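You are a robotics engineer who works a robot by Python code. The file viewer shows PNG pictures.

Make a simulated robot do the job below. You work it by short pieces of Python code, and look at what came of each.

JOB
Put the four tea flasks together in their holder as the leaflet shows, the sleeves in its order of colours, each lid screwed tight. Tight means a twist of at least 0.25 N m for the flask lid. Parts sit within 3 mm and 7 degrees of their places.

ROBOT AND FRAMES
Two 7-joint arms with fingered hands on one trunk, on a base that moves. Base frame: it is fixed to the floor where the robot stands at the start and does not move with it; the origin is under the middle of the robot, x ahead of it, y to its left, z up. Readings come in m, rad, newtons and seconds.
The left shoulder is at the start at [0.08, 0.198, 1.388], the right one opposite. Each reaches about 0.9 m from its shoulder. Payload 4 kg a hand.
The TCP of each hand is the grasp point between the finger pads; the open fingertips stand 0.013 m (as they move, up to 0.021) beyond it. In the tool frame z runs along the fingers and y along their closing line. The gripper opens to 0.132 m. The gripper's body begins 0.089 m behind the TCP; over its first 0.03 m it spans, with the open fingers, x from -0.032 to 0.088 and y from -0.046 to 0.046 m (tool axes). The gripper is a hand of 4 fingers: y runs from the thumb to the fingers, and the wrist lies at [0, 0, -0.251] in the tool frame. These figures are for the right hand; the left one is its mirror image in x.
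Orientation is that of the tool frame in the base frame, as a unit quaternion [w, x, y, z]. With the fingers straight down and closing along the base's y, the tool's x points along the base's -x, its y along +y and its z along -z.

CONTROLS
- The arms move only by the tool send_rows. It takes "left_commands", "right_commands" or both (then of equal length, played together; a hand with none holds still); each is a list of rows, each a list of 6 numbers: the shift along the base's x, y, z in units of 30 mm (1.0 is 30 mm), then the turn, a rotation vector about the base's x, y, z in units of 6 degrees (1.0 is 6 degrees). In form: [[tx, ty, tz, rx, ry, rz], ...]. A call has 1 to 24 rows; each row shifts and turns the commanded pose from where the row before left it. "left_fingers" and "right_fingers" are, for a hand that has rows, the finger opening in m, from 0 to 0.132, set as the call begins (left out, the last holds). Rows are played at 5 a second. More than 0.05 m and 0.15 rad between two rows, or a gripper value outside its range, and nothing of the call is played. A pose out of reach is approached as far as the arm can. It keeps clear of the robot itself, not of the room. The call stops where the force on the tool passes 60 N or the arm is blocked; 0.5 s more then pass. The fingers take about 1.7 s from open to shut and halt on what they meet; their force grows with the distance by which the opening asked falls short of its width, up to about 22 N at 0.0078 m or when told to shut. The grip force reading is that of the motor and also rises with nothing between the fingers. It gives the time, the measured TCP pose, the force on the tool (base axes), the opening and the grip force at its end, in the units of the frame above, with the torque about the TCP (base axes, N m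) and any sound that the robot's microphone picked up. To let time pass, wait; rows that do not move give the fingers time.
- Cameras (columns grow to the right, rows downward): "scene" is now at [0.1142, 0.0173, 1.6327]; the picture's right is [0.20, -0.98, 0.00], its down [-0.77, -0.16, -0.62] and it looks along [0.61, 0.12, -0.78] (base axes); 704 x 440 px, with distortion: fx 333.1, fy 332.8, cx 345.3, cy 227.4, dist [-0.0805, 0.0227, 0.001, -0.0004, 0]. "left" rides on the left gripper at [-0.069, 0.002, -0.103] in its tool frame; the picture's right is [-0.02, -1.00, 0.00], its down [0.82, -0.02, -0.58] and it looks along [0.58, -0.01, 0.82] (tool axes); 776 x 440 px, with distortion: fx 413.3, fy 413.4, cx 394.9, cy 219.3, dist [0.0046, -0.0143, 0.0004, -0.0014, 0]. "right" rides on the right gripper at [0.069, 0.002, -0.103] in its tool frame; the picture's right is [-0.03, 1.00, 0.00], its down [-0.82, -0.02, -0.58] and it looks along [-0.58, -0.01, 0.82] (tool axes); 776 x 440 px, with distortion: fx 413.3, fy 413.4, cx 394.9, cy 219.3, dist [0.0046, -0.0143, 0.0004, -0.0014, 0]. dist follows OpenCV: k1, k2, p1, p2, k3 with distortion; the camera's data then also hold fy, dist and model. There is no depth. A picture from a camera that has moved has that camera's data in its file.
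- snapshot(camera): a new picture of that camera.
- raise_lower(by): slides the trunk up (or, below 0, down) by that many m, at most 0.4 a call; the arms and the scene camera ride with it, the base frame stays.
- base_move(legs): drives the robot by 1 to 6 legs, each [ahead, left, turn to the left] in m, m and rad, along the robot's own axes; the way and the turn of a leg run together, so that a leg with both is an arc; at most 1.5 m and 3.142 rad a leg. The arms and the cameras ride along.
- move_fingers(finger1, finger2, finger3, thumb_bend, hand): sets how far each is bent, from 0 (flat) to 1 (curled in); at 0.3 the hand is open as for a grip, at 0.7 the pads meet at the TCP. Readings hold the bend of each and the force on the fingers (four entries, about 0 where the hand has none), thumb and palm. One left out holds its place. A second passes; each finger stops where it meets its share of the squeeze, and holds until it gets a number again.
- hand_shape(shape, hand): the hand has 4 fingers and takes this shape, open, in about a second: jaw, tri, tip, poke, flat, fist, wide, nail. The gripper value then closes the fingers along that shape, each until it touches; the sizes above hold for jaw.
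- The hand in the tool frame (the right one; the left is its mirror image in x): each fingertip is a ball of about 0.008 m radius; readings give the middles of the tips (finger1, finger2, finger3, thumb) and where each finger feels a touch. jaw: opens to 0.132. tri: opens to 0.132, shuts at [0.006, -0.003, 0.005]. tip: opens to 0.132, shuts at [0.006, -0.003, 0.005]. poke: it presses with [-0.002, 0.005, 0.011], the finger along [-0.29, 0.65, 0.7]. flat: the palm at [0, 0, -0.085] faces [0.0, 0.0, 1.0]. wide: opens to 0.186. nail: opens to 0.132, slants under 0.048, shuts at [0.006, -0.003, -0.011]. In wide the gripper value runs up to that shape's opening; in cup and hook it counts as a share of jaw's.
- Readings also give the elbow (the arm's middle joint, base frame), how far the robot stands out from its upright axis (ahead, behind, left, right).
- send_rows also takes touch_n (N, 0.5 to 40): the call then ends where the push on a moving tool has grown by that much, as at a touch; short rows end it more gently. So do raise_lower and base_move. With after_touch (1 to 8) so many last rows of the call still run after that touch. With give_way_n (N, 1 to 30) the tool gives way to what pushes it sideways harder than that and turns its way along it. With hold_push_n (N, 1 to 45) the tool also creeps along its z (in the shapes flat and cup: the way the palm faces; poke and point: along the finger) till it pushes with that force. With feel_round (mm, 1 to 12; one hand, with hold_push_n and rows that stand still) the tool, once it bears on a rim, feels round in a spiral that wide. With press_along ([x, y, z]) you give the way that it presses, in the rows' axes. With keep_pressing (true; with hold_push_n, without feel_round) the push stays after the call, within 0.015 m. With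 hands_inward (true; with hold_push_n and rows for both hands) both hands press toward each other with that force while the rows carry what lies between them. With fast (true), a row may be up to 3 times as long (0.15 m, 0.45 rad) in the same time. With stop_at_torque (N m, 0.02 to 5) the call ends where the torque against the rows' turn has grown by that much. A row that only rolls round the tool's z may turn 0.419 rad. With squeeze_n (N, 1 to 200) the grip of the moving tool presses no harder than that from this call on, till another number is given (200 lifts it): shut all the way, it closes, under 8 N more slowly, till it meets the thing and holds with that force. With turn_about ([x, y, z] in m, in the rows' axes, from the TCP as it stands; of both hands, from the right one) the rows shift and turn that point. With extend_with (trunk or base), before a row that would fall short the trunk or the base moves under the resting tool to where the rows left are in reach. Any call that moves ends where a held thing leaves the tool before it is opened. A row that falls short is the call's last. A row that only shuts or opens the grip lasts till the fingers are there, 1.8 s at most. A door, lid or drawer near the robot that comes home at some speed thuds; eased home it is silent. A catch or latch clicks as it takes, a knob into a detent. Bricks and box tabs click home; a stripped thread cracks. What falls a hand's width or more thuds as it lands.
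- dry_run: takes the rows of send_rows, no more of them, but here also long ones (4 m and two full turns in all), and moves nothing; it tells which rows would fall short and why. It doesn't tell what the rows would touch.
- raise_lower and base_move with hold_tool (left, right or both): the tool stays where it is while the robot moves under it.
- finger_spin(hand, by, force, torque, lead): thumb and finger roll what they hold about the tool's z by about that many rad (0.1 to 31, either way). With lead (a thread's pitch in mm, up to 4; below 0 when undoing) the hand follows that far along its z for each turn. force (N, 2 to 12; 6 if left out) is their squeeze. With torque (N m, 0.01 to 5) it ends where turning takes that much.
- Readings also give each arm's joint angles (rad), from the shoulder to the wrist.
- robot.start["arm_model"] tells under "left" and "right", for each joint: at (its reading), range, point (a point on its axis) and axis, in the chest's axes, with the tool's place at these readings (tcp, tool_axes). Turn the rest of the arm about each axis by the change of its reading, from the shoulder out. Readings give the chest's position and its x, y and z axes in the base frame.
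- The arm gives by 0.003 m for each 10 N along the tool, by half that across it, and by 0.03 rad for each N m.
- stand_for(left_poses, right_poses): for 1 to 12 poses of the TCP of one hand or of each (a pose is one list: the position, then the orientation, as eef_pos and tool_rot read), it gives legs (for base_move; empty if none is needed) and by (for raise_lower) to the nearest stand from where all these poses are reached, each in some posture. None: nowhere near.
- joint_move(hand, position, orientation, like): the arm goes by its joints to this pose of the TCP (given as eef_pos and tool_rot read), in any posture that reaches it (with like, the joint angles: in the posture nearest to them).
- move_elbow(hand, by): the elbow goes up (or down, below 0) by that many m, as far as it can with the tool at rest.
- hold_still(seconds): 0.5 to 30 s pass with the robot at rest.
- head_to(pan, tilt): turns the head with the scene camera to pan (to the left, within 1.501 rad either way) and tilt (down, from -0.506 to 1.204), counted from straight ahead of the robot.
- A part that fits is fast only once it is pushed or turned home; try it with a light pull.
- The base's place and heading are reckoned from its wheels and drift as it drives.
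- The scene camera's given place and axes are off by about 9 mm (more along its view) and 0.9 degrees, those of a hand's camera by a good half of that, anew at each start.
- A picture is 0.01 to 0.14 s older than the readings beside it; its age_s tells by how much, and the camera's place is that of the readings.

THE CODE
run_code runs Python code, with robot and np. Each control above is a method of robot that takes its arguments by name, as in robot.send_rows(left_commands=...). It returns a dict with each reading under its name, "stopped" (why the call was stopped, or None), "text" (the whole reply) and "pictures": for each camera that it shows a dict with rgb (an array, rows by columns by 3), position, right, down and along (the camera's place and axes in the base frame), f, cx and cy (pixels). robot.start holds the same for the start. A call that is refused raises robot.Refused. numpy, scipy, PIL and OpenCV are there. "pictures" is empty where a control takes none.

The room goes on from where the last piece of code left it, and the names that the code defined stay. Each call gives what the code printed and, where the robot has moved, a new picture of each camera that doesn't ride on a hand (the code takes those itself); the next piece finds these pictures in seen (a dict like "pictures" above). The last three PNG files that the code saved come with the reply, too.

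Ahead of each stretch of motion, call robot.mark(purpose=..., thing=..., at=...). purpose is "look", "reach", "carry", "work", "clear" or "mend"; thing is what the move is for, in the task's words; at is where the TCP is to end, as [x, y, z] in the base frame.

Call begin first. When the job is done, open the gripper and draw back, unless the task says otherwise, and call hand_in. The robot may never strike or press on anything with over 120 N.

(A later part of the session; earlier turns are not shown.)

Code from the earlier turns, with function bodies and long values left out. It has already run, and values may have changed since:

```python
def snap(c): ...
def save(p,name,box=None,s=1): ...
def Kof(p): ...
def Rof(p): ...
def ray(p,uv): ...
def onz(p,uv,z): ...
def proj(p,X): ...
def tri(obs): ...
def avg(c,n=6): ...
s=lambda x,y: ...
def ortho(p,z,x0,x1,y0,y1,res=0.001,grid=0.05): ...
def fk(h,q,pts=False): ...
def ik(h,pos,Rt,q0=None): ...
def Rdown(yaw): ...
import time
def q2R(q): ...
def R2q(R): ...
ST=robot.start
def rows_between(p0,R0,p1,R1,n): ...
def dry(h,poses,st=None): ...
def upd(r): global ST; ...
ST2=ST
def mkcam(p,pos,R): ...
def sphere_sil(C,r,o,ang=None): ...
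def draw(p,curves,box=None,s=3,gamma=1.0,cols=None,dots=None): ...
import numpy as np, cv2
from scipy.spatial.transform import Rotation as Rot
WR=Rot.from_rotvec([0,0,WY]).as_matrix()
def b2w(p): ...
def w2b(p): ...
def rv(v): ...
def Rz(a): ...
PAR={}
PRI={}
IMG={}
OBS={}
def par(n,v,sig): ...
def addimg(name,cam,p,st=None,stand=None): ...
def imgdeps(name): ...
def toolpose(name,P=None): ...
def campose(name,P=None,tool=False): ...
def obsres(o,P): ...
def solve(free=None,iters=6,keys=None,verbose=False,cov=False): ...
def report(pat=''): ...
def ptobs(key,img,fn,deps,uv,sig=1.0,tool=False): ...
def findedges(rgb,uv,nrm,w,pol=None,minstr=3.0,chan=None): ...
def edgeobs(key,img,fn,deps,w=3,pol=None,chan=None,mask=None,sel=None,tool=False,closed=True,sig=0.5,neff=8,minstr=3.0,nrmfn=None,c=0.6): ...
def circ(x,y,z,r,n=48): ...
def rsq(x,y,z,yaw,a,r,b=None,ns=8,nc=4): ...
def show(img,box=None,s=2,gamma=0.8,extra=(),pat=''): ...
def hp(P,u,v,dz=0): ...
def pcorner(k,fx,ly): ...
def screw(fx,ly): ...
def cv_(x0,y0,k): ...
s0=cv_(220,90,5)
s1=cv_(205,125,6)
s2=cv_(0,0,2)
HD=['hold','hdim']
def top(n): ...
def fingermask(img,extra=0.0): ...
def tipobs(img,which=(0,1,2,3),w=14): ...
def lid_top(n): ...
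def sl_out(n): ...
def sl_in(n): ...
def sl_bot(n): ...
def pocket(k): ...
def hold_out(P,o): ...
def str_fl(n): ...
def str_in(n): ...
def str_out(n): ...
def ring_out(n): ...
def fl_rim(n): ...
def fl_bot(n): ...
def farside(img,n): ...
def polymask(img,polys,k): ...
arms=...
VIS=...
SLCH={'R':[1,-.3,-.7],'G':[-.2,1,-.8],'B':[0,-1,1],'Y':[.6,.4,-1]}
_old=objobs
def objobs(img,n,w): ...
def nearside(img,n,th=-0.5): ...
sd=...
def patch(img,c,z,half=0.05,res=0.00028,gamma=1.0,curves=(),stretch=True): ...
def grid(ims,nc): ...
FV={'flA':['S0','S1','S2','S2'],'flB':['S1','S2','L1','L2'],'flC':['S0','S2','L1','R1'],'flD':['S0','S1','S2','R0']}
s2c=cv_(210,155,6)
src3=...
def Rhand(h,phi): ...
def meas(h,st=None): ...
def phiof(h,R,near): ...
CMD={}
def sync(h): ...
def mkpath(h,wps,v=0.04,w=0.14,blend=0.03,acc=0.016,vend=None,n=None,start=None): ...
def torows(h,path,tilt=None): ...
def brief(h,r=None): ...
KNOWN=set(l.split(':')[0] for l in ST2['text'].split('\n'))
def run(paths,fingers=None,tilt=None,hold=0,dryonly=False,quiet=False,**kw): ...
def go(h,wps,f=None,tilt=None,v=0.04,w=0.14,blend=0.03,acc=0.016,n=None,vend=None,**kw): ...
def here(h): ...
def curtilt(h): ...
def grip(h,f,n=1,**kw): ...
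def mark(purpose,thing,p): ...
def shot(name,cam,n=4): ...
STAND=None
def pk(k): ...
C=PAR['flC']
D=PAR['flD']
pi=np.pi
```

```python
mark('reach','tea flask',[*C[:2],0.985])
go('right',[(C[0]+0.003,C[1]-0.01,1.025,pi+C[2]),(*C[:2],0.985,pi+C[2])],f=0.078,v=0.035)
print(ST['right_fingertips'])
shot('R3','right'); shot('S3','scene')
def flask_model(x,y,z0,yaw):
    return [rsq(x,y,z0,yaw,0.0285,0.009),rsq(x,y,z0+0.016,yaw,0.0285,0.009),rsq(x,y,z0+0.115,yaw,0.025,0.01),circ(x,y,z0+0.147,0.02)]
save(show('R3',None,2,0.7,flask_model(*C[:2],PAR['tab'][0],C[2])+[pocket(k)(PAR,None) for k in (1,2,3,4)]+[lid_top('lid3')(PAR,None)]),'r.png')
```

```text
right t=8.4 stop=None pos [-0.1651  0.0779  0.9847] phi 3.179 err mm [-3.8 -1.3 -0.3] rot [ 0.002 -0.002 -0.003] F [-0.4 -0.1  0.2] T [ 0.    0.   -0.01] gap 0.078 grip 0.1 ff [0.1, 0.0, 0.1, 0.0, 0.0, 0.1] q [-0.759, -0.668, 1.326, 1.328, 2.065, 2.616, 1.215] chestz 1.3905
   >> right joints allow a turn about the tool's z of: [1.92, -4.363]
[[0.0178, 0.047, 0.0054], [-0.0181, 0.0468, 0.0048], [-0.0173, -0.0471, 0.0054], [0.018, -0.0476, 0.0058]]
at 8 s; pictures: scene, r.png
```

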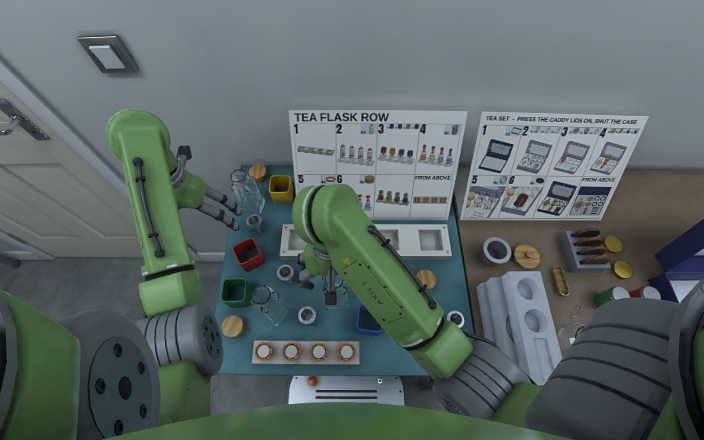

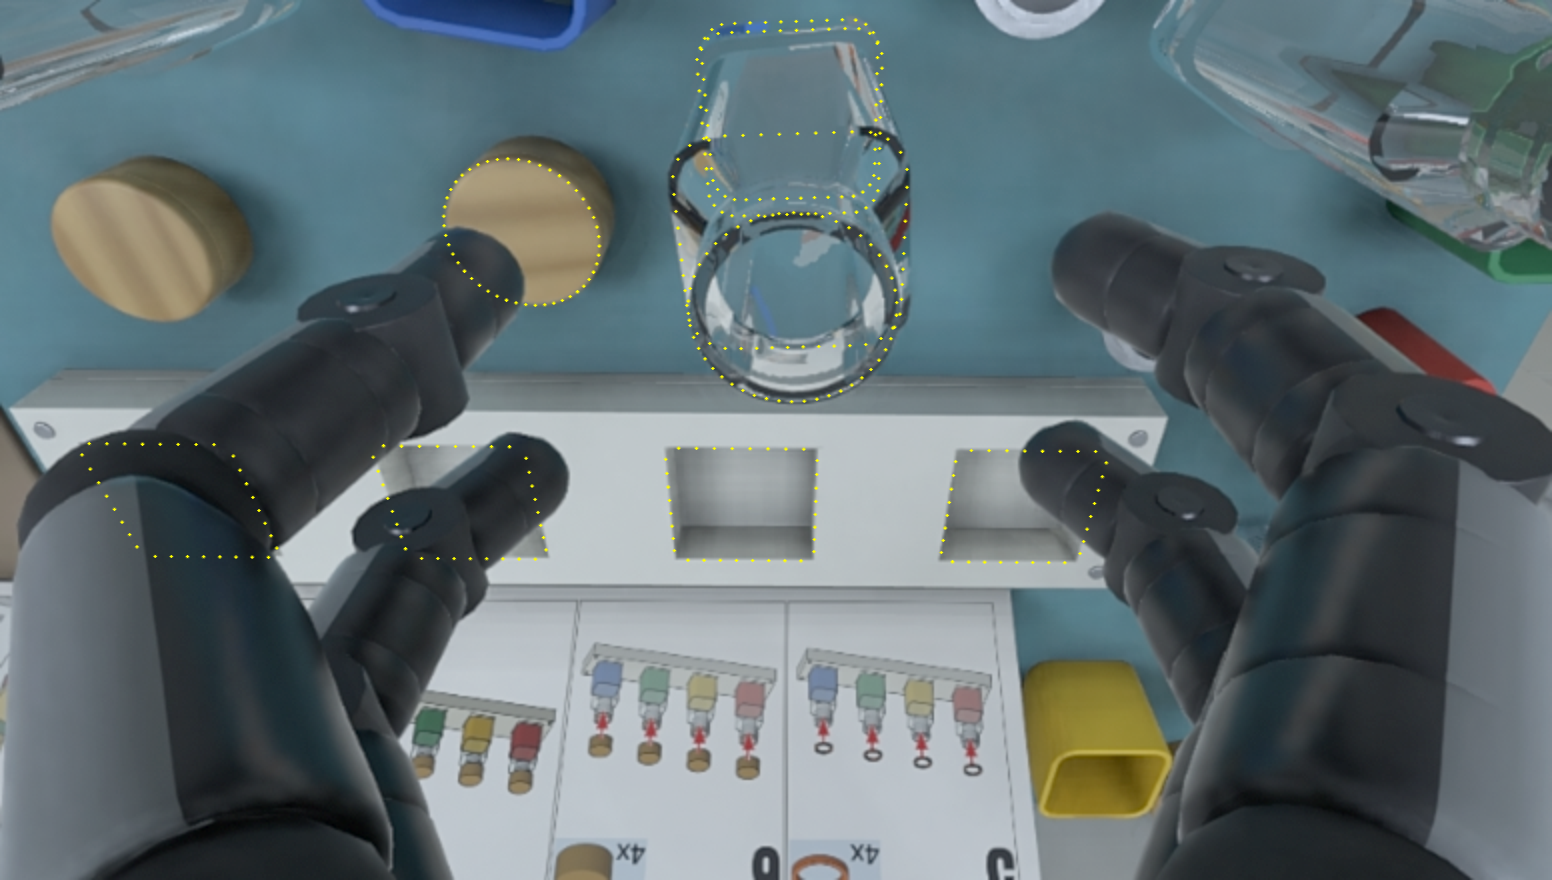

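```python
def flaskobs(img,n,w): edgeobs(n+'rim',img,fl_rim(n),[n,'fldim'],w,pol=1,sel=farside(img,n),sig=0.7,minstr=2)
def tcpnow(img):
    t,R=toolpose(img); h=IMG[img]['cam']; CMD[h]=dict(p=t,R=R,phi=phiof(h,R,CMD[h]['phi'])); return t
for k in [k for k in OBS if 'man_' in k and 'man_fl' not in k and 'screw' not in k]: OBS.pop(k)
for w in (3,2):
    for n in 'lid3 lid4 slY p1 p2 p3'.split(): objobs('R3',n,w)
    edgeobs('hout','R3',hold_out,['hold','hout'],w,pol=-1,sig=0.6)
    flaskobs('R3','flC',w); flaskobs('R1','flD',w); tipobs('R3',(0,1,2,3),w)
    for n in 'lid1 lid2 slY slR slG str1 ring1 ring2 ring3 ring4 p4'.split(): objobs('S3',n,w*0.6)
    sd=solve(iters=4)
report('R3');report('S3')
for n in ['m_right','m_left','m_scene','n_R3','n_R2','hold','hdim','fldim','flC','flD','slY']: print(n,PAR[n],sd[n])
print(ST['chest axes'],ST['chest position'],ST['robot x, y, heading'])
save(show('R3',(290,0,510,220),6,0.7,flask_model(*PAR['flC'][:2],PAR['tab'][0],PAR['flC'][2])[:3]),'r.png')
```

```text
R3:lid3 n=33 med=-0.05 rms=0.39 | R3:lid4 n=48 med=0.02 rms=0.41 | R3:slYo n=5 med=-0.11 rms=0.99 | R3:slYi n=5 med=0.01 rms=0.06 | R3:p1 n=14 med=-0.13 rms=0.22 | R3:p2 n=32 med=0.02 rms=0.30 | R3:hout n=22 med=0.09 rms=0.20 | R3:flCrim n=24 med=-0.09 rms=1.20 | R3:tip0 n=17 med=-0.07 rms=0.32 | R3:tip1 n=17 med=0.08 rms=0.37 | R3:tip2 n=9 med=0.32 rms=0.47 | R3:tip3 n=17 med=0.02 rms=0.32 | 
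S3:lid1 n=48 med=0.10 rms=0.35 | S3:lid2 n=48 med=0.11 rms=0.16 | S3:slYi n=48 med=0.19 rms=0.30 | S3:slRi n=48 med=0.20 rms=0.22 | S3:slGi n=48 med=0.11 rms=0.17 | S3:str1f n=48 med=-0.01 rms=0.16 | S3:ring1 n=48 med=0.03 rms=0.13 | S3:ring2 n=48 med=0.05 rms=0.11 | S3:ring3 n=48 med=0.08 rms=0.11 | S3:ring4 n=48 med=0.08 rms=0.12 | S3:p4 n=32 med=-0.05 rms=0.11 | 
m_right [ 0.0005  0.0031 -0.004  -0.0013 -0.0032  0.0013] [0.0002 0.0003 0.0003 0.0014 0.0012 0.0011]
m_left [-0.0028  0.003   0.0033  0.0035 -0.0003 -0.0028] [0.0004 0.0003 0.0003 0.0021 0.0023 0.0016]
m_scene [ 0.001   0.0026 -0.0053  0.0022 -0.0022  0.0005] [0.002  0.0017 0.001  0.002  0.0022 0.0014]
n_R3 [-0.0001  0.      0.0005 -0.0002 -0.0003  0.0001] [0.0003 0.0003 0.0003 0.0008 0.0008 0.0007]
n_R2 [-0.0001  0.0002 -0.0006 -0.0002  0.0002  0.0004] [0.0003 0.0003 0.0003 0.0008 0.0008 0.0007]
hold [-0.0128  0.0027  0.8299 -0.0021] [0.0005 0.0004 0.0006 0.0015]
hdim [0.115 0.03  0.036 0.213] [0.0002 0.0001 0.0003 0.0004]
fldim [0.9484 0.0207 0.017 ] [0.0011 0.0003 0.03  ]
flC [-0.1618  0.0798  0.    ] [0.0008 0.0004 0.5   ]
flD [-0.2119 -0.108   0.    ] [0.0006 0.0006 0.5   ]
slY [ 0.1481  0.2388 -0.013 ] [0.0008 0.0006 0.0221]
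[[0.9869, -0.1613, -0.0013], [0.1613, 0.9869, -0.0006], [0.0014, 0.0004, 1.0]] [0.3781, 0.1845, 1.3905] [0.3756, 0.185, -0.161]
at 8 s; pictures: r.png
```

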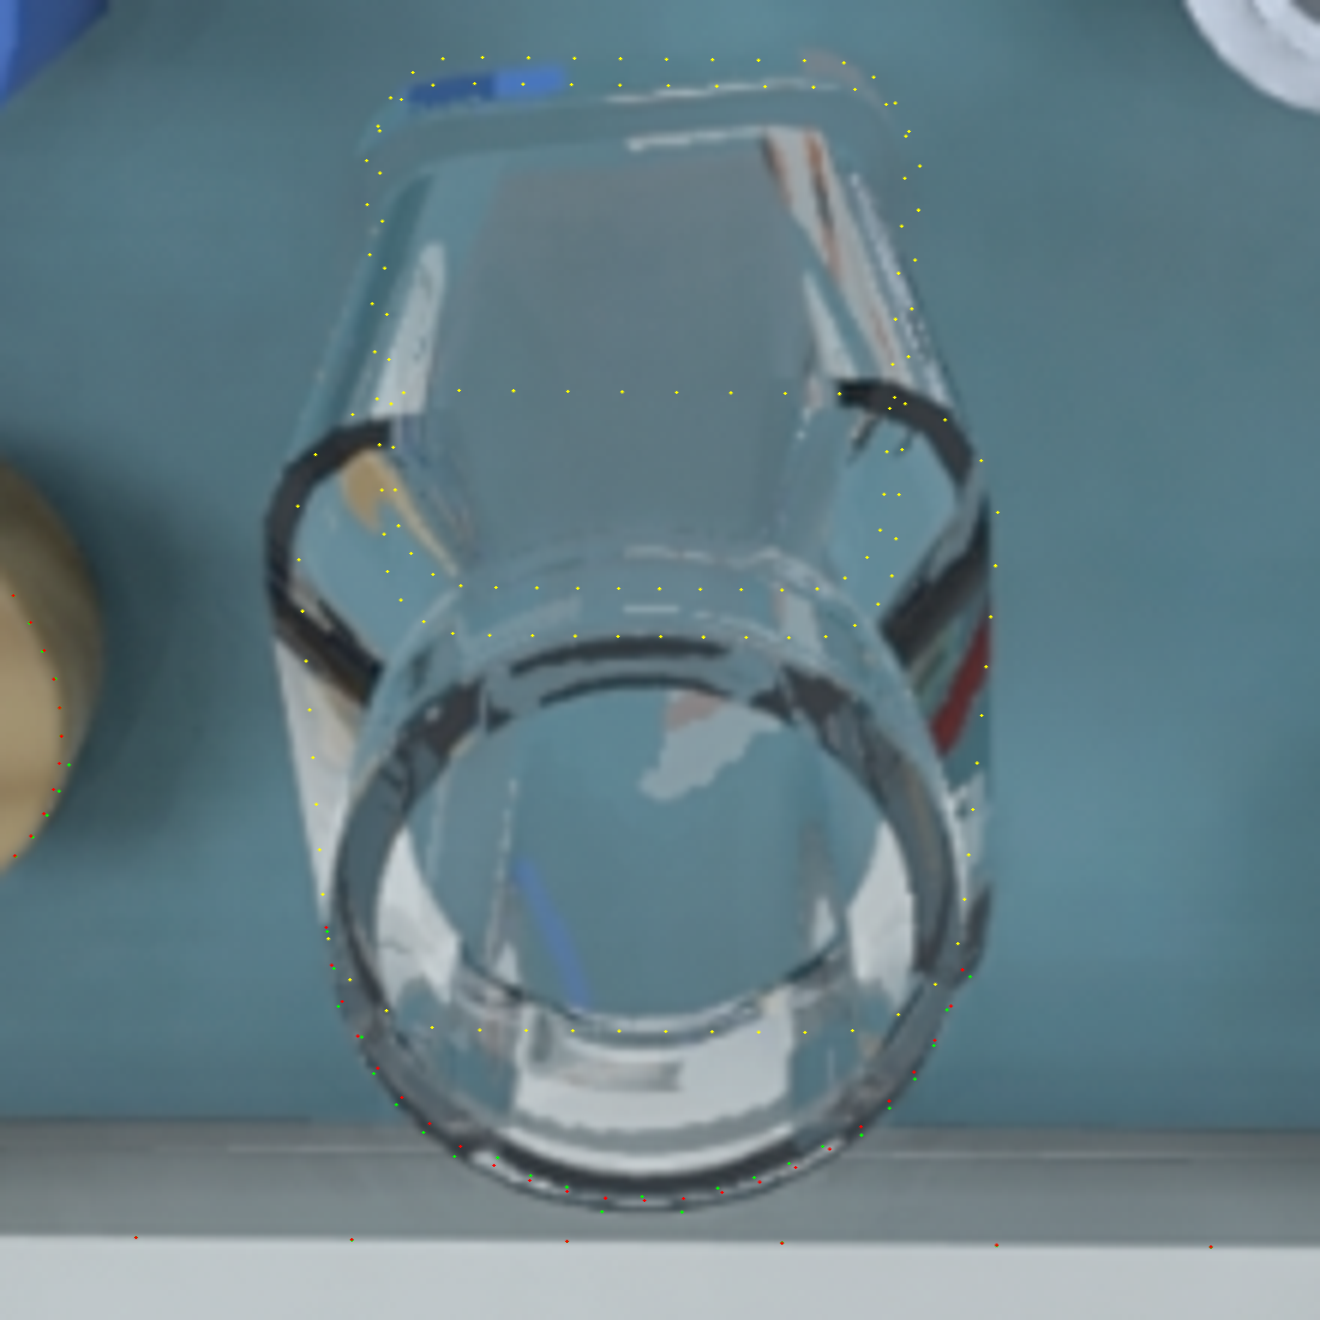

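```python
def setyaw(n,a): PAR[n][2]=a; PRI[n][0][2]=a
setyaw('flA',-0.22);setyaw('flB',0.95);setyaw('flC',0.085);setyaw('flD',0.31)
tcpnow('R3'); C=PAR['flC'].copy()
mark('reach','tea flask',[*C[:2],0.897])
go('right',[(C[0]+.0005,C[1],0.96,pi+C[2]),(C[0]+.0005,C[1],0.897,pi+C[2])],v=0.025)
grip('right',0.0)
print(ST['right_fingertips'])
shot('R4','right')
save(show('R4',None,2,0.7,flask_model(*C[:2],PAR['tab'][0],C[2])),'r.png')
```

```text
right t=9.8 stop=None pos [-0.1611  0.0799  0.8963] phi 3.227 err mm [ 0.2  0.1 -0.7] rot [ 0.002  0.002 -0.   ] F [-1.3 -0.6  0.6] T [0.04 0.02 0.01] gap 0.078 grip 0.0 ff [0.0, 0.0, 0.0, 0.0, 0.1, 0.0] q [-0.754, -0.511, 0.951, 1.381, 2.302, 2.3, 1.396] chestz 1.3905
   >> right joints allow a turn about the tool's z of: [1.745, -4.538]
right t=11.5 stop=None pos [-0.1609  0.0796  0.8964] phi 3.227 err mm [ 0.4 -0.2 -0.6] rot [ 0.002  0.    -0.   ] F [ 0.8 -1.2 -0.6] T [-0.04  0.03 -0.01] gap 0.0469 grip 21.8 ff [10.3, 9.5, 9.1, 0.0, 10.7, 0.0] q [-0.752, -0.511, 0.951, 1.382, 2.302, 2.299, 1.396] chestz 1.3905
   >> left_mean force: [-0.19, -0.12, 0.14]
   >> right_mean force: [-0.13, 0.02, -0.03]
   >> right_touch: [[0.018, 0.0259, 0.0051], [-0.0165, 0.0259, 0.0057], [-0.015, -0.026, 0.0049], [0.0183, -0.0255, 0.0051]]
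   >> right joints allow a turn about the tool's z of: [1.745, -4.538]
[[0.018, 0.0309, 0.0054], [-0.0183, 0.0304, 0.0048], [-0.0179, -0.0315, 0.0046], [0.0181, -0.0309, 0.0053]]
at 12 s; pictures: scene, r.png
```

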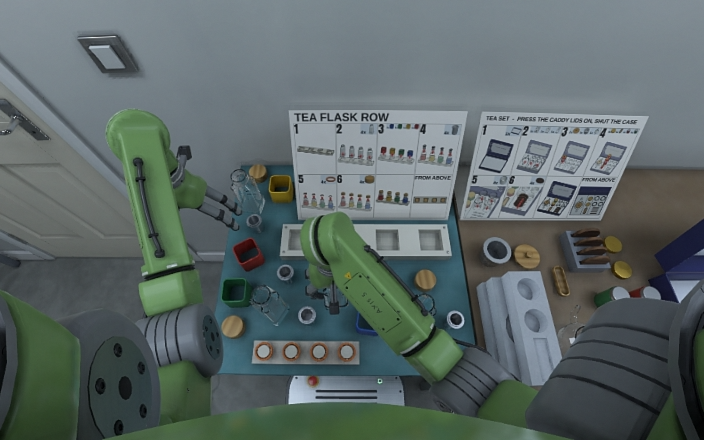

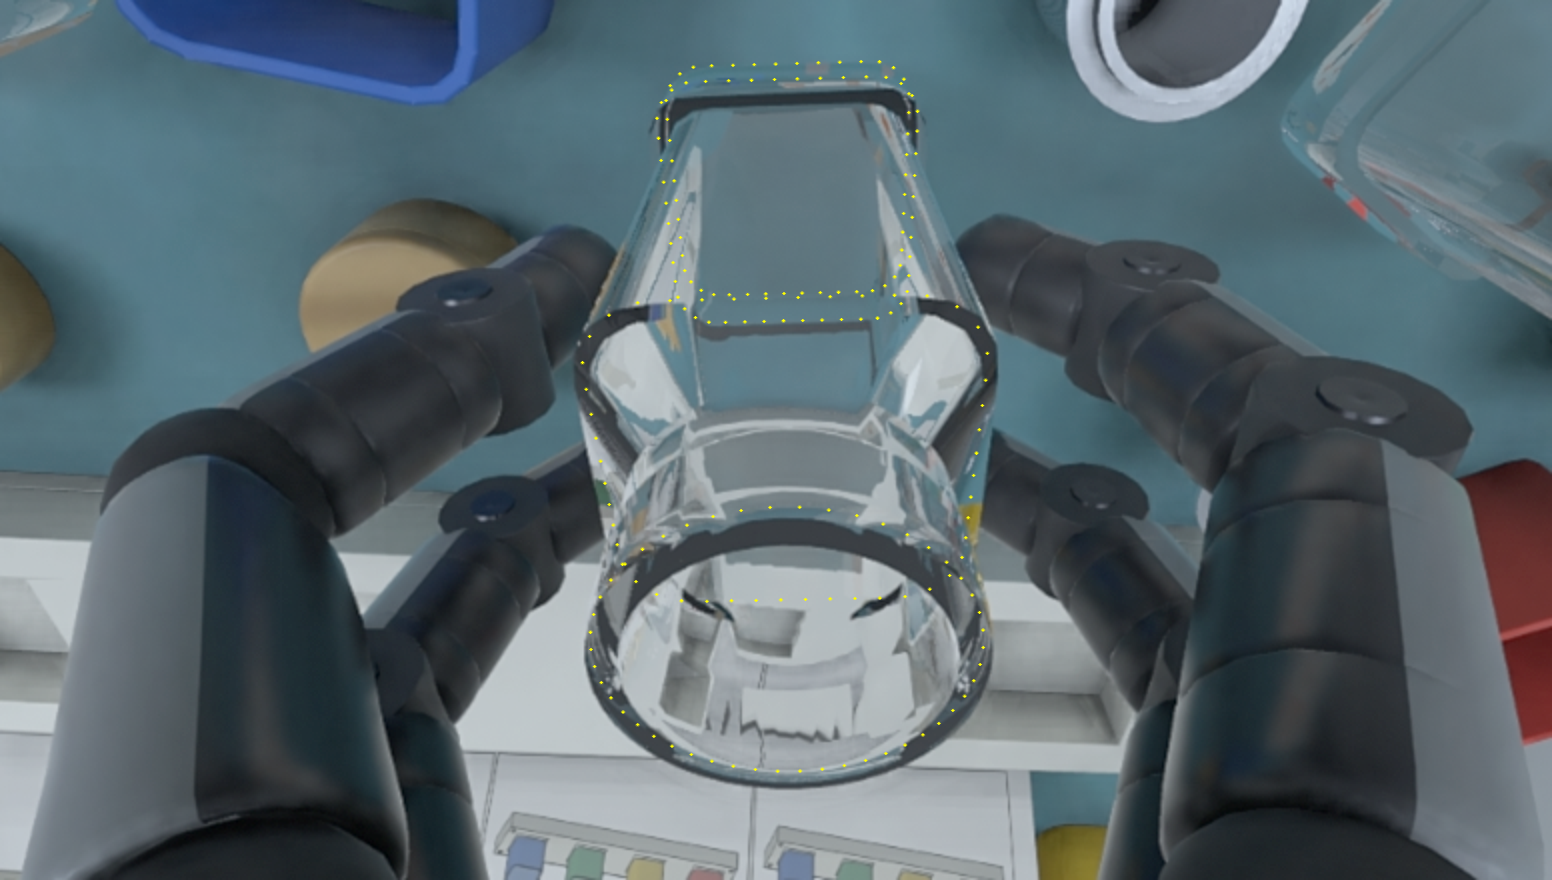

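```python
def fl_rim_in(n): return lambda P,o:circ(P[n][0],P[n][1],P['fldim'][0],P['fldim'][2])
par('flC_g',PAR['flC'],np.array([.0006,.0006,.01]))
for w in (8,3,2):
    edgeobs('flCrim','R4',fl_rim('flC'),['flC','fldim'],w,pol=1,sig=1.5,mask=False)
    edgeobs('flCrim','R3',fl_rim('flC'),['flC','fldim'],min(w,3),pol=1,sig=0.7)
    sd=solve(free=['flC','flD','flA','flB','fldim','n_R4','n_R3'],iters=4)
print(PAR['flC'],PAR['fldim'],sd['flC'],sd['fldim']);report('rim')
t,R=toolpose('R4'); off=R.T@(np.r_[PAR['flC'][:2],t[2]]-t); print('flask in tool',off)
tcpnow('R4'); P3=pk(3); print(P3)
tg=P3-Rhand('right',pi+PAR['hold'][3])@off*0.5
mark('carry','tea flask',[*tg[:2],0.932])
h0=here('right')
go('right',[(*h0[:2],0.965,h0[3]),(*tg[:2],0.965,pi+PAR['hold'][3]),(*tg[:2],0.932,pi+PAR['hold'][3])],v=0.035,blend=[0.04,0.025])
shot('R5','right')
t,R=toolpose('R5')
save(show('R5',(200,0,600,300),3.6,0.7,flask_model(*(t+R@off)[:2],t[2]-0.0945,0)[:2]+[pocket(k)(PAR,None) for k in (2,3,4)]),'r.png')
```

```text
[-0.1606  0.0797  0.085 ] [0.9481 0.0206 0.017 ] [0.0005 0.0002 0.5   ] [0.0007 0.0002 0.03  ]
R3:flCrim n=47 med=-0.07 rms=0.93 | R1:flDrim n=23 med=0.02 rms=0.35 | R4:flCrim n=33 med=0.35 rms=0.98 | 
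flask in tool [ 0.0004 -0.0002  0.    ]
[-0.0129 -0.0548  0.8299]
right t=14.1 stop=None pos [-0.0128 -0.0548  0.9328] phi 3.142 err mm [-0.1 -0.   0.8] rot [-0.002 -0.     0.003] F [-0.7 -0.9 -2.3] T [-0.01 -0.02  0.  ] gap 0.0458 grip 21.9 ff [19.4, 18.5, 17.5, 0.0, 20.1, 0.0] q [-0.227, -0.298, 1.049, 1.114, 2.253, 2.368, 0.908] chestz 1.3898
   >> right_touch: [[0.018, 0.0261, 0.005], [-0.0172, 0.0262, 0.0044], [-0.0165, -0.0251, 0.0045], [0.0187, -0.0247, 0.0047]]
   >> right joints allow a turn about the tool's z of: [2.443, -4.014]
at 14 s; pictures: scene, r.png
```

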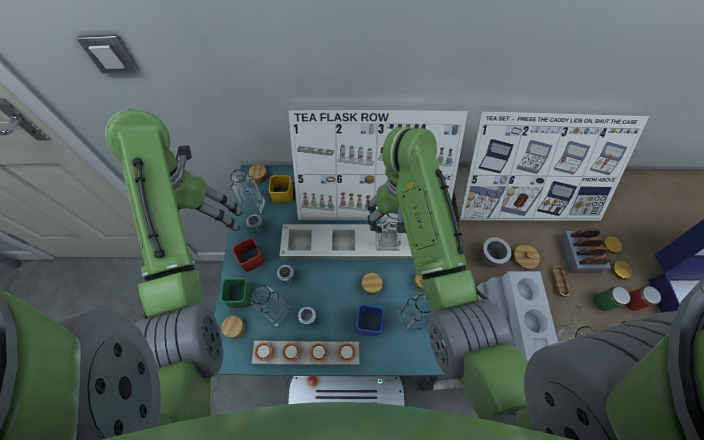

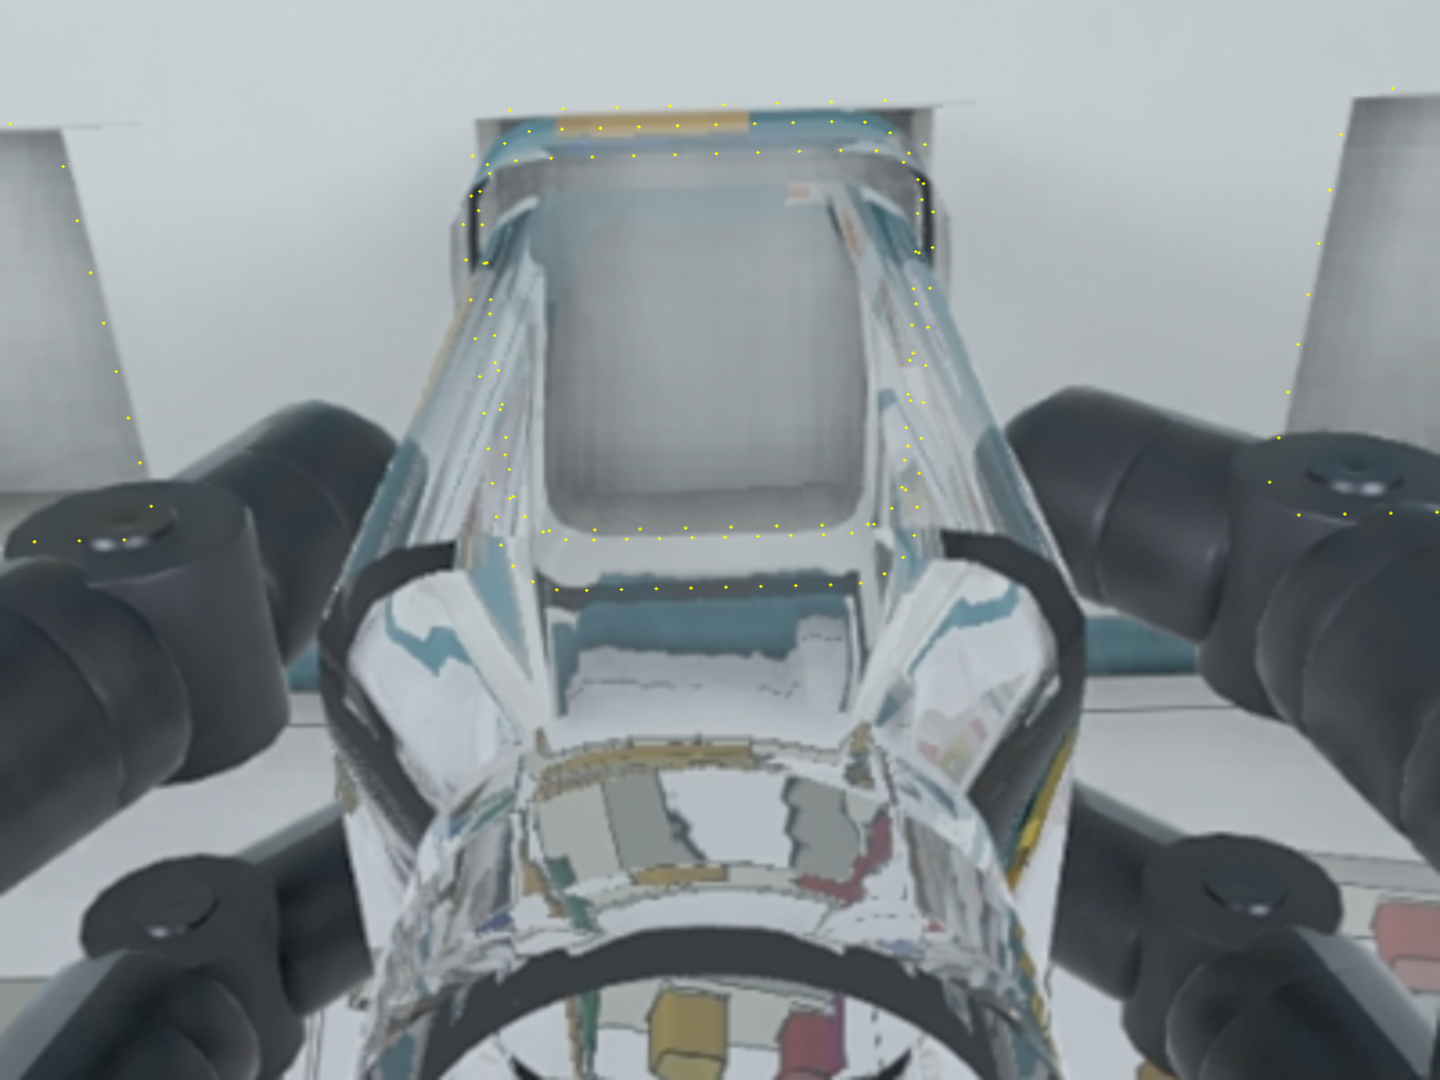

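```python
a=draw(campose('R4'),[],(300,10,480,100),8,0.8); b=draw(campose('R5'),[],(300,10,480,100),8,0.8)
save(np.vstack([a,b]),'r.png')
a=draw(campose('R4'),[],(280,230,510,410),3.2,0.8); b=draw(campose('R5'),[],(280,230,510,410),3.2,0.8)
save(np.hstack([a,b]),'l.png')
for w in (3,2):
    for n in 'p2 p4'.split(): objobs('R5',n,w)
    edgeobs('p3','R5',pocket(3),HD,w,pol=1,sel=lambda X,uv,n:X[:,0]<-0.042,sig=0.7)
    edgeobs('hout','R5',hold_out,['hold','hout'],w,pol=-1,sig=0.6,sel=lambda X,uv,n:X[:,0]<-0.05)
    sd=solve(iters=2)
report('R5')
for n in ['m_right','n_R5','n_R4','n_R3','hold','hdim']: print(n,PAR[n],sd[n])
print(toolpose('R5'),toolpose('R4'))
```

```text
R5:p2 n=26 med=0.10 rms=0.21 | R5:p4 n=25 med=-0.06 rms=0.25 | R5:p3 n=8 med=-0.06 rms=0.24 | 
m_right [ 0.0004  0.0031 -0.004  -0.0015 -0.0026  0.0006] [0.0002 0.0002 0.0003 0.0012 0.0011 0.001 ]
n_R5 [-0.0004 -0.0004  0.0001 -0.0003  0.0003  0.0001] [0.0003 0.0003 0.0003 0.0008 0.0009 0.0008]
n_R4 [0.     0.     0.0001 0.     0.     0.    ] [0.0003 0.0003 0.0004 0.0009 0.0009 0.0009]
n_R3 [-0.      0.0001  0.0005 -0.0001 -0.0004  0.0002] [0.0003 0.0002 0.0003 0.0008 0.0008 0.0007]
hold [-0.0124  0.0029  0.8298 -0.0013] [0.0004 0.0003 0.0005 0.0013]
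hdim [0.115 0.03  0.036 0.213] [0.0002 0.0001 0.0003 0.0003]
(array([-0.0136, -0.0549,  0.9327]), array([[-1.    , -0.001 , -0.0006],
       [-0.001 ,  1.    , -0.0018],
       [ 0.0006, -0.0018, -1.    ]])) (array([-0.1602,  0.08  ,  0.8972]), array([[-0.9963, -0.0858, -0.0019],
       [-0.0858,  0.9963,  0.0014],
       [ 0.0017,  0.0015, -1.    ]]))
at 14 s; pictures: r.png, l.png
```

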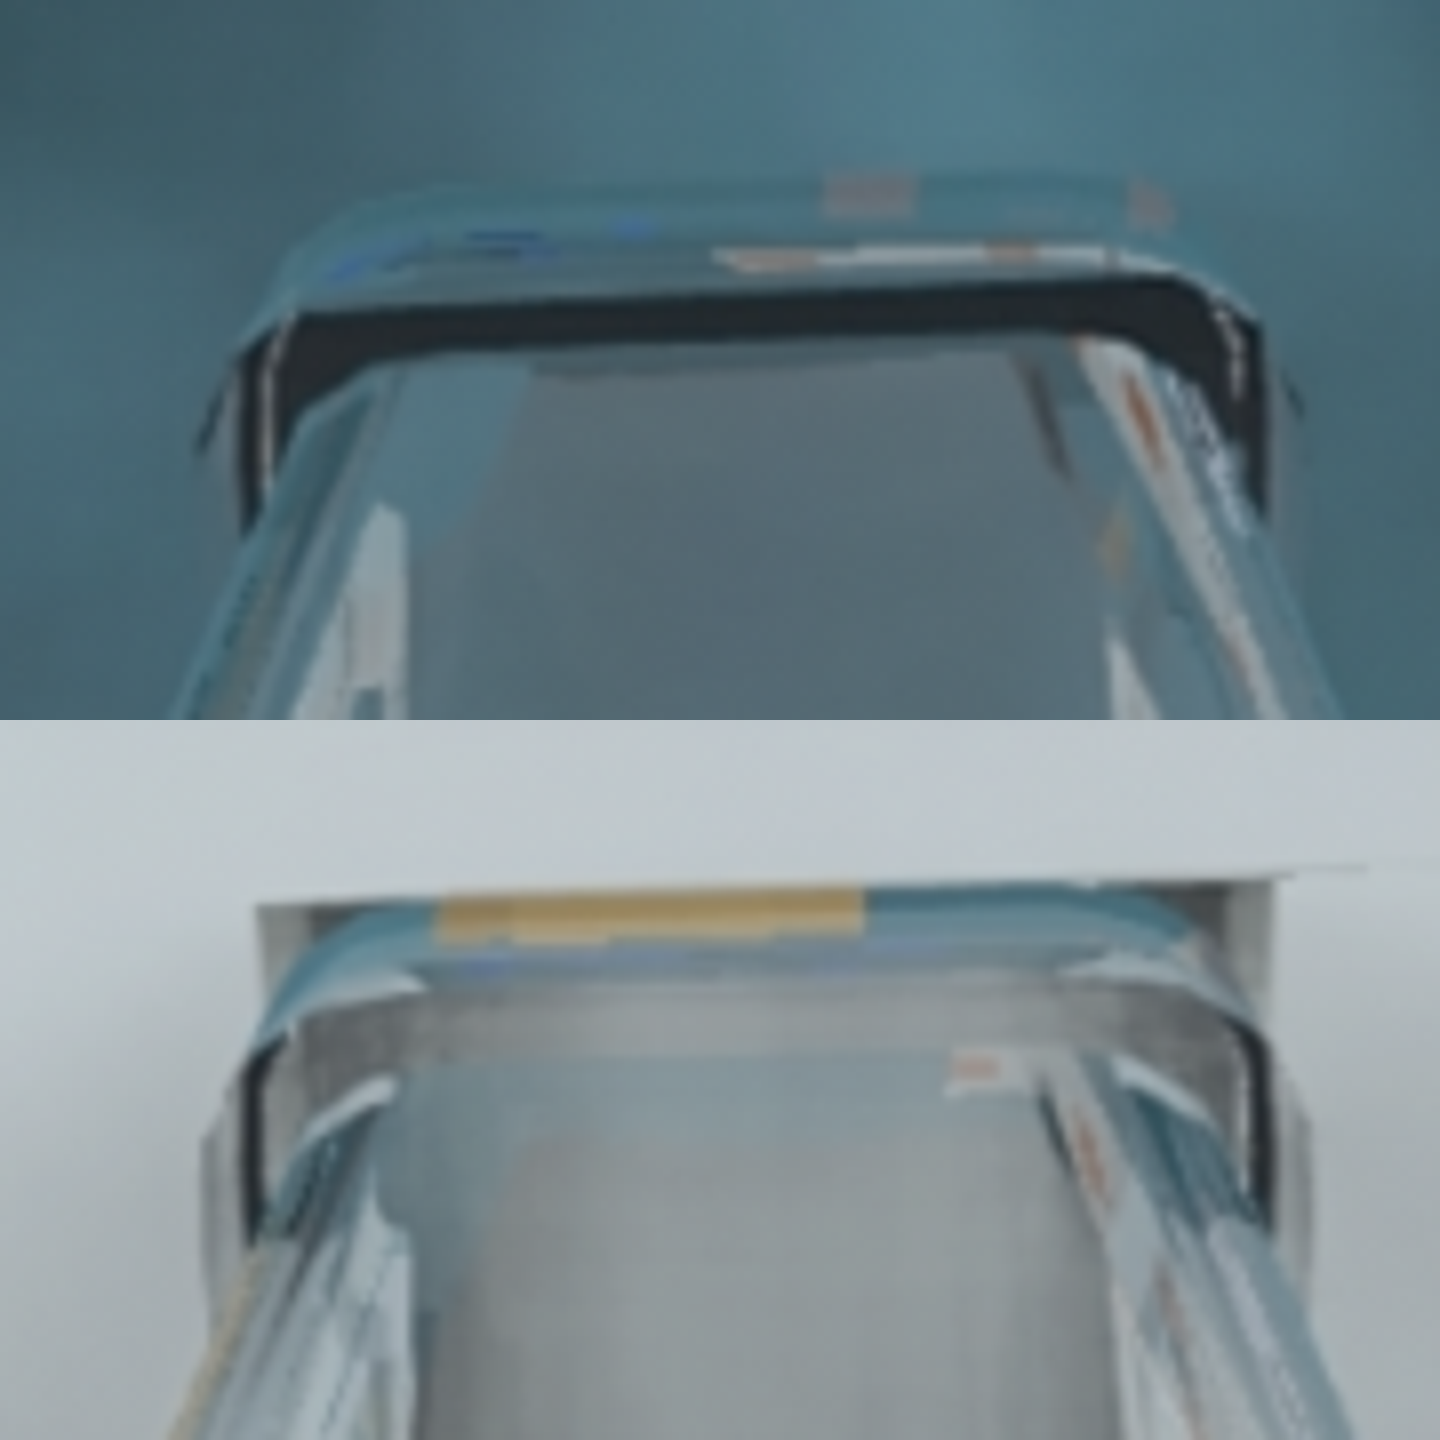

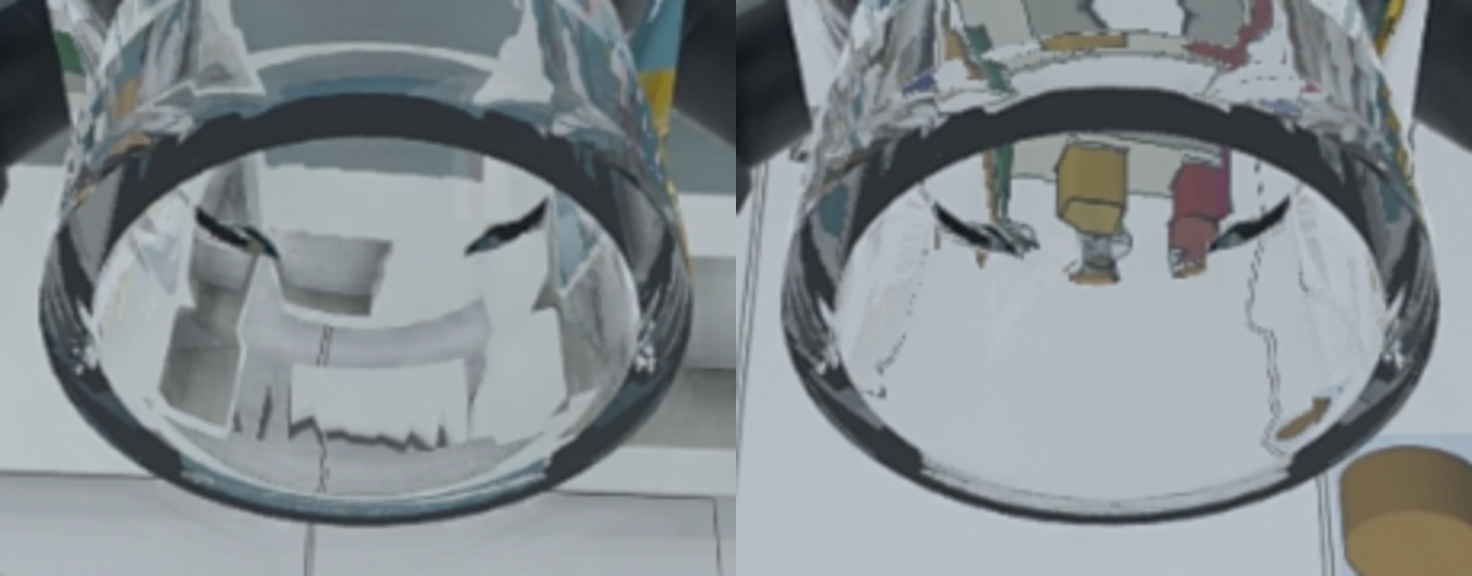

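```python
c5=campose('R5'); t5,_=toolpose('R5'); z8=cv_(300,10,8); zb=t5[2]-0.0952
print('foot near edge',onz(c5,z8(760,168),zb)-t5,'pocket near',pk(3)[0]-0.03-t5[0])
for hh in (0.016,0.02,0.024): print(hh,onz(c5,z8(201,470),zb+hh)-t5,onz(c5,z8(1311,450),zb+hh)-t5,onz(campose('R4'),z8(760,294),0.802+hh)-toolpose('R4')[0])
tcpnow('R5'); P3=pk(3); tg=P3+[0.001,0,0]
mark('carry','tea flask',[*tg[:2],0.90])
r=go('right',[(*tg[:2],0.930,pi+PAR['hold'][3]),(*tg[:2],0.892,pi+PAR['hold'][3])],v=0.005,blend=0.001,touch_n=5)
```

```text
foot near edge [-0.0304  0.0005 -0.0952] pocket near -0.028853701682366506
0.016 [-0.0188 -0.0306 -0.0792] [-0.0183  0.0304 -0.0792] [-0.0272 -0.0016 -0.0792]
0.02 [-0.0198 -0.0299 -0.0752] [-0.0194  0.0298 -0.0752] [-0.0281 -0.0017 -0.0752]
0.024 [-0.0209 -0.0292 -0.0712] [-0.0205  0.0292 -0.0712] [-0.029  -0.0017 -0.0712]
right t=16.3 stop=stopped in row 9 (right hand): the force on the tool changed by as much as was asked; the commanded pose now lies on the row's line, as far along as the tool got pos [-0.01   -0.0539  0.9047] phi 3.142 err mm [ 1.5  0.7 12.7] rot [-0.002 -0.     0.002] F [-0.6 -0.4 -1.1] T [0.01 0.03 0.  ] gap 0.0461 grip 22.0 ff [20.6, 18.7, 18.0, 0.0, 21.2, 0.0] q [-0.229, -0.258, 0.946, 1.117, 2.321, 2.265, 0.977] chestz 1.3897
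   >> right_touch: [[0.0181, 0.0255, 0.0051], [-0.0172, 0.0254, 0.005], [-0.0166, -0.0251, 0.0043], [0.0192, -0.0259, 0.005]]
   >> right joints allow a turn about the tool's z of: [2.094, -4.189]
   >> stopped in row 9 (right hand): the force on the tool changed by as much as was asked; the commanded pose now lies on the row's line, as far along as the tool got
at 16 s; pictures: scene
```

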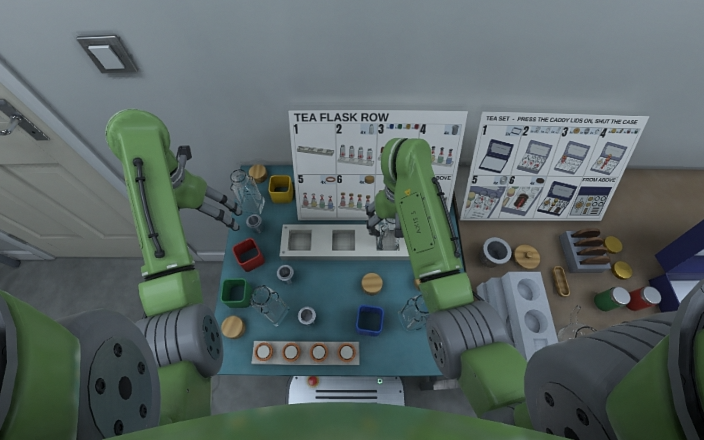

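```python
c3=campose('R3'); d=ray(c3,s2(745,526.5)); o=c3['position']; tt=(pk(2)[0]+0.03-o[0])/d[0]; print('pocket floor',o+d*tt)
shot('R6','right'); t,R=toolpose('R6'); print(t)
save(show('R6',(150,0,650,440),2.6,0.8,flask_model(*pk(3)[:2],0.81,0)[1:]+[pocket(k)(PAR,None) for k in (2,3,4)]),'r.png')
```

```text
pocket floor [0.0176 0.0598 0.8088]
[-0.01   -0.0534  0.9047]
at 16 s; pictures: r.png
```

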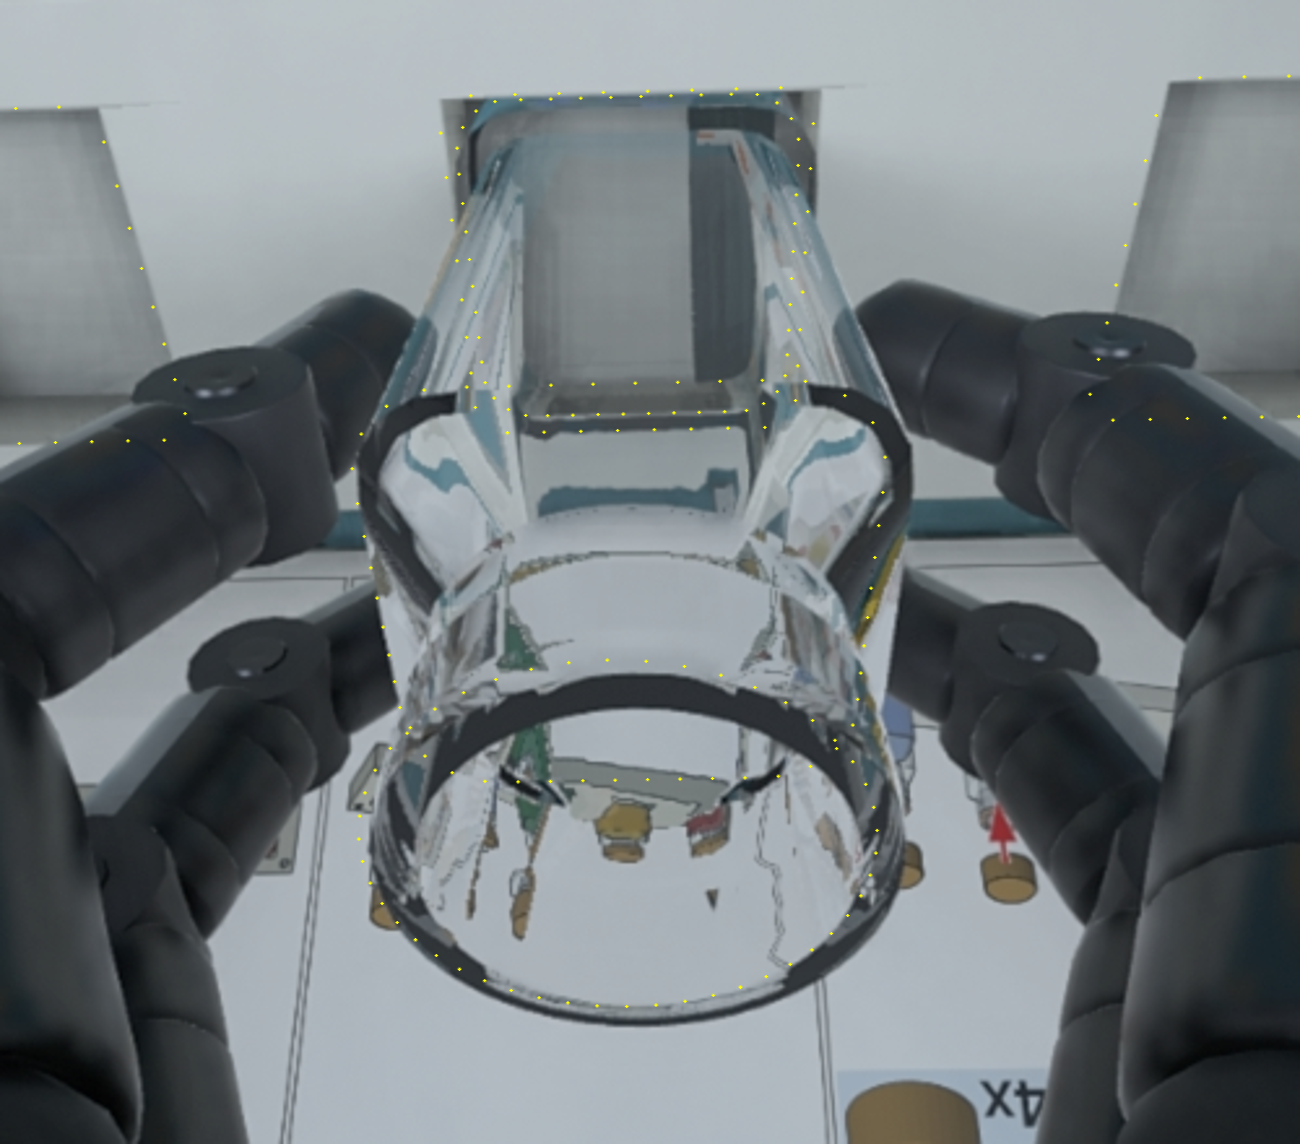

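```python
def blendsync(img,k=0.5):
    t,R=toolpose(img); h=IMG[img]['cam']; c=CMD[h]; e=t-c['p']; c['p']=c['p']+k*e
    c['R']=rv(k*Rot.from_matrix(R@c['R'].T).as_rotvec())@c['R']; c['phi']=phiof(h,c['R'],c['phi']); print('tcp',t,'dev mm',np.round(e*1e3,1)); return t
CMD['right']['p'][:2]=tg[:2]+[0.0005,0.0004]
mark('clear','tea flask',here('right'))
grip('right',0.078)
D=PAR['flD'].copy(); h0=here('right')
mark('reach','tea flask',[*D[:2],0.97])
go('right',[(*h0[:2],1.005,h0[3]),(*D[:2],1.005,pi+D[2]),(*D[:2],0.97,pi+D[2])],blend=[0.045,0.03])
shot('R7','right'); shot('S7','scene')
save(show('R7',(200,0,600,300),3.6,0.7,flask_model(*D[:2],0.802,D[2])),'r.png')
```

```text
right t=17.7 stop=None pos [-0.0096 -0.055   0.9038] phi 3.144 err mm [ 1.4 -0.8 -0.9] rot [ 0.    -0.002  0.002] F [ 0.9 -0.3 -0.3] T [ 0.04 -0.04  0.  ] gap 0.0777 grip 0.0 ff [0.1, 0.0, 0.0, 0.1, 0.1, 0.1] q [-0.227, -0.258, 0.942, 1.119, 2.325, 2.262, 0.979] chestz 1.3897
   >> left_mean force: [0.14, 0.02, 0.07]
   >> right_mean force: [0.3, -0.35, 0.06]
   >> right joints allow a turn about the tool's z of: [2.094, -4.189]
right t=20.3 stop=None pos [-0.2095 -0.1099  0.9694] phi 3.451 err mm [ 2.  -1.7 -0.6] rot [ 0.001  0.002 -0.001] F [-0.2  0.3  0. ] T [ 0.   -0.01 -0.01] gap 0.0777 grip 0.1 ff [0.0, 0.0, 0.0, 0.0, 0.1, 0.1] q [-0.178, -1.127, 1.175, 1.88, 2.162, 2.496, 0.457] chestz 1.3859
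   >> right joints allow a turn about the tool's z of: [2.793, -3.491]
at 20 s; pictures: scene, r.png
```

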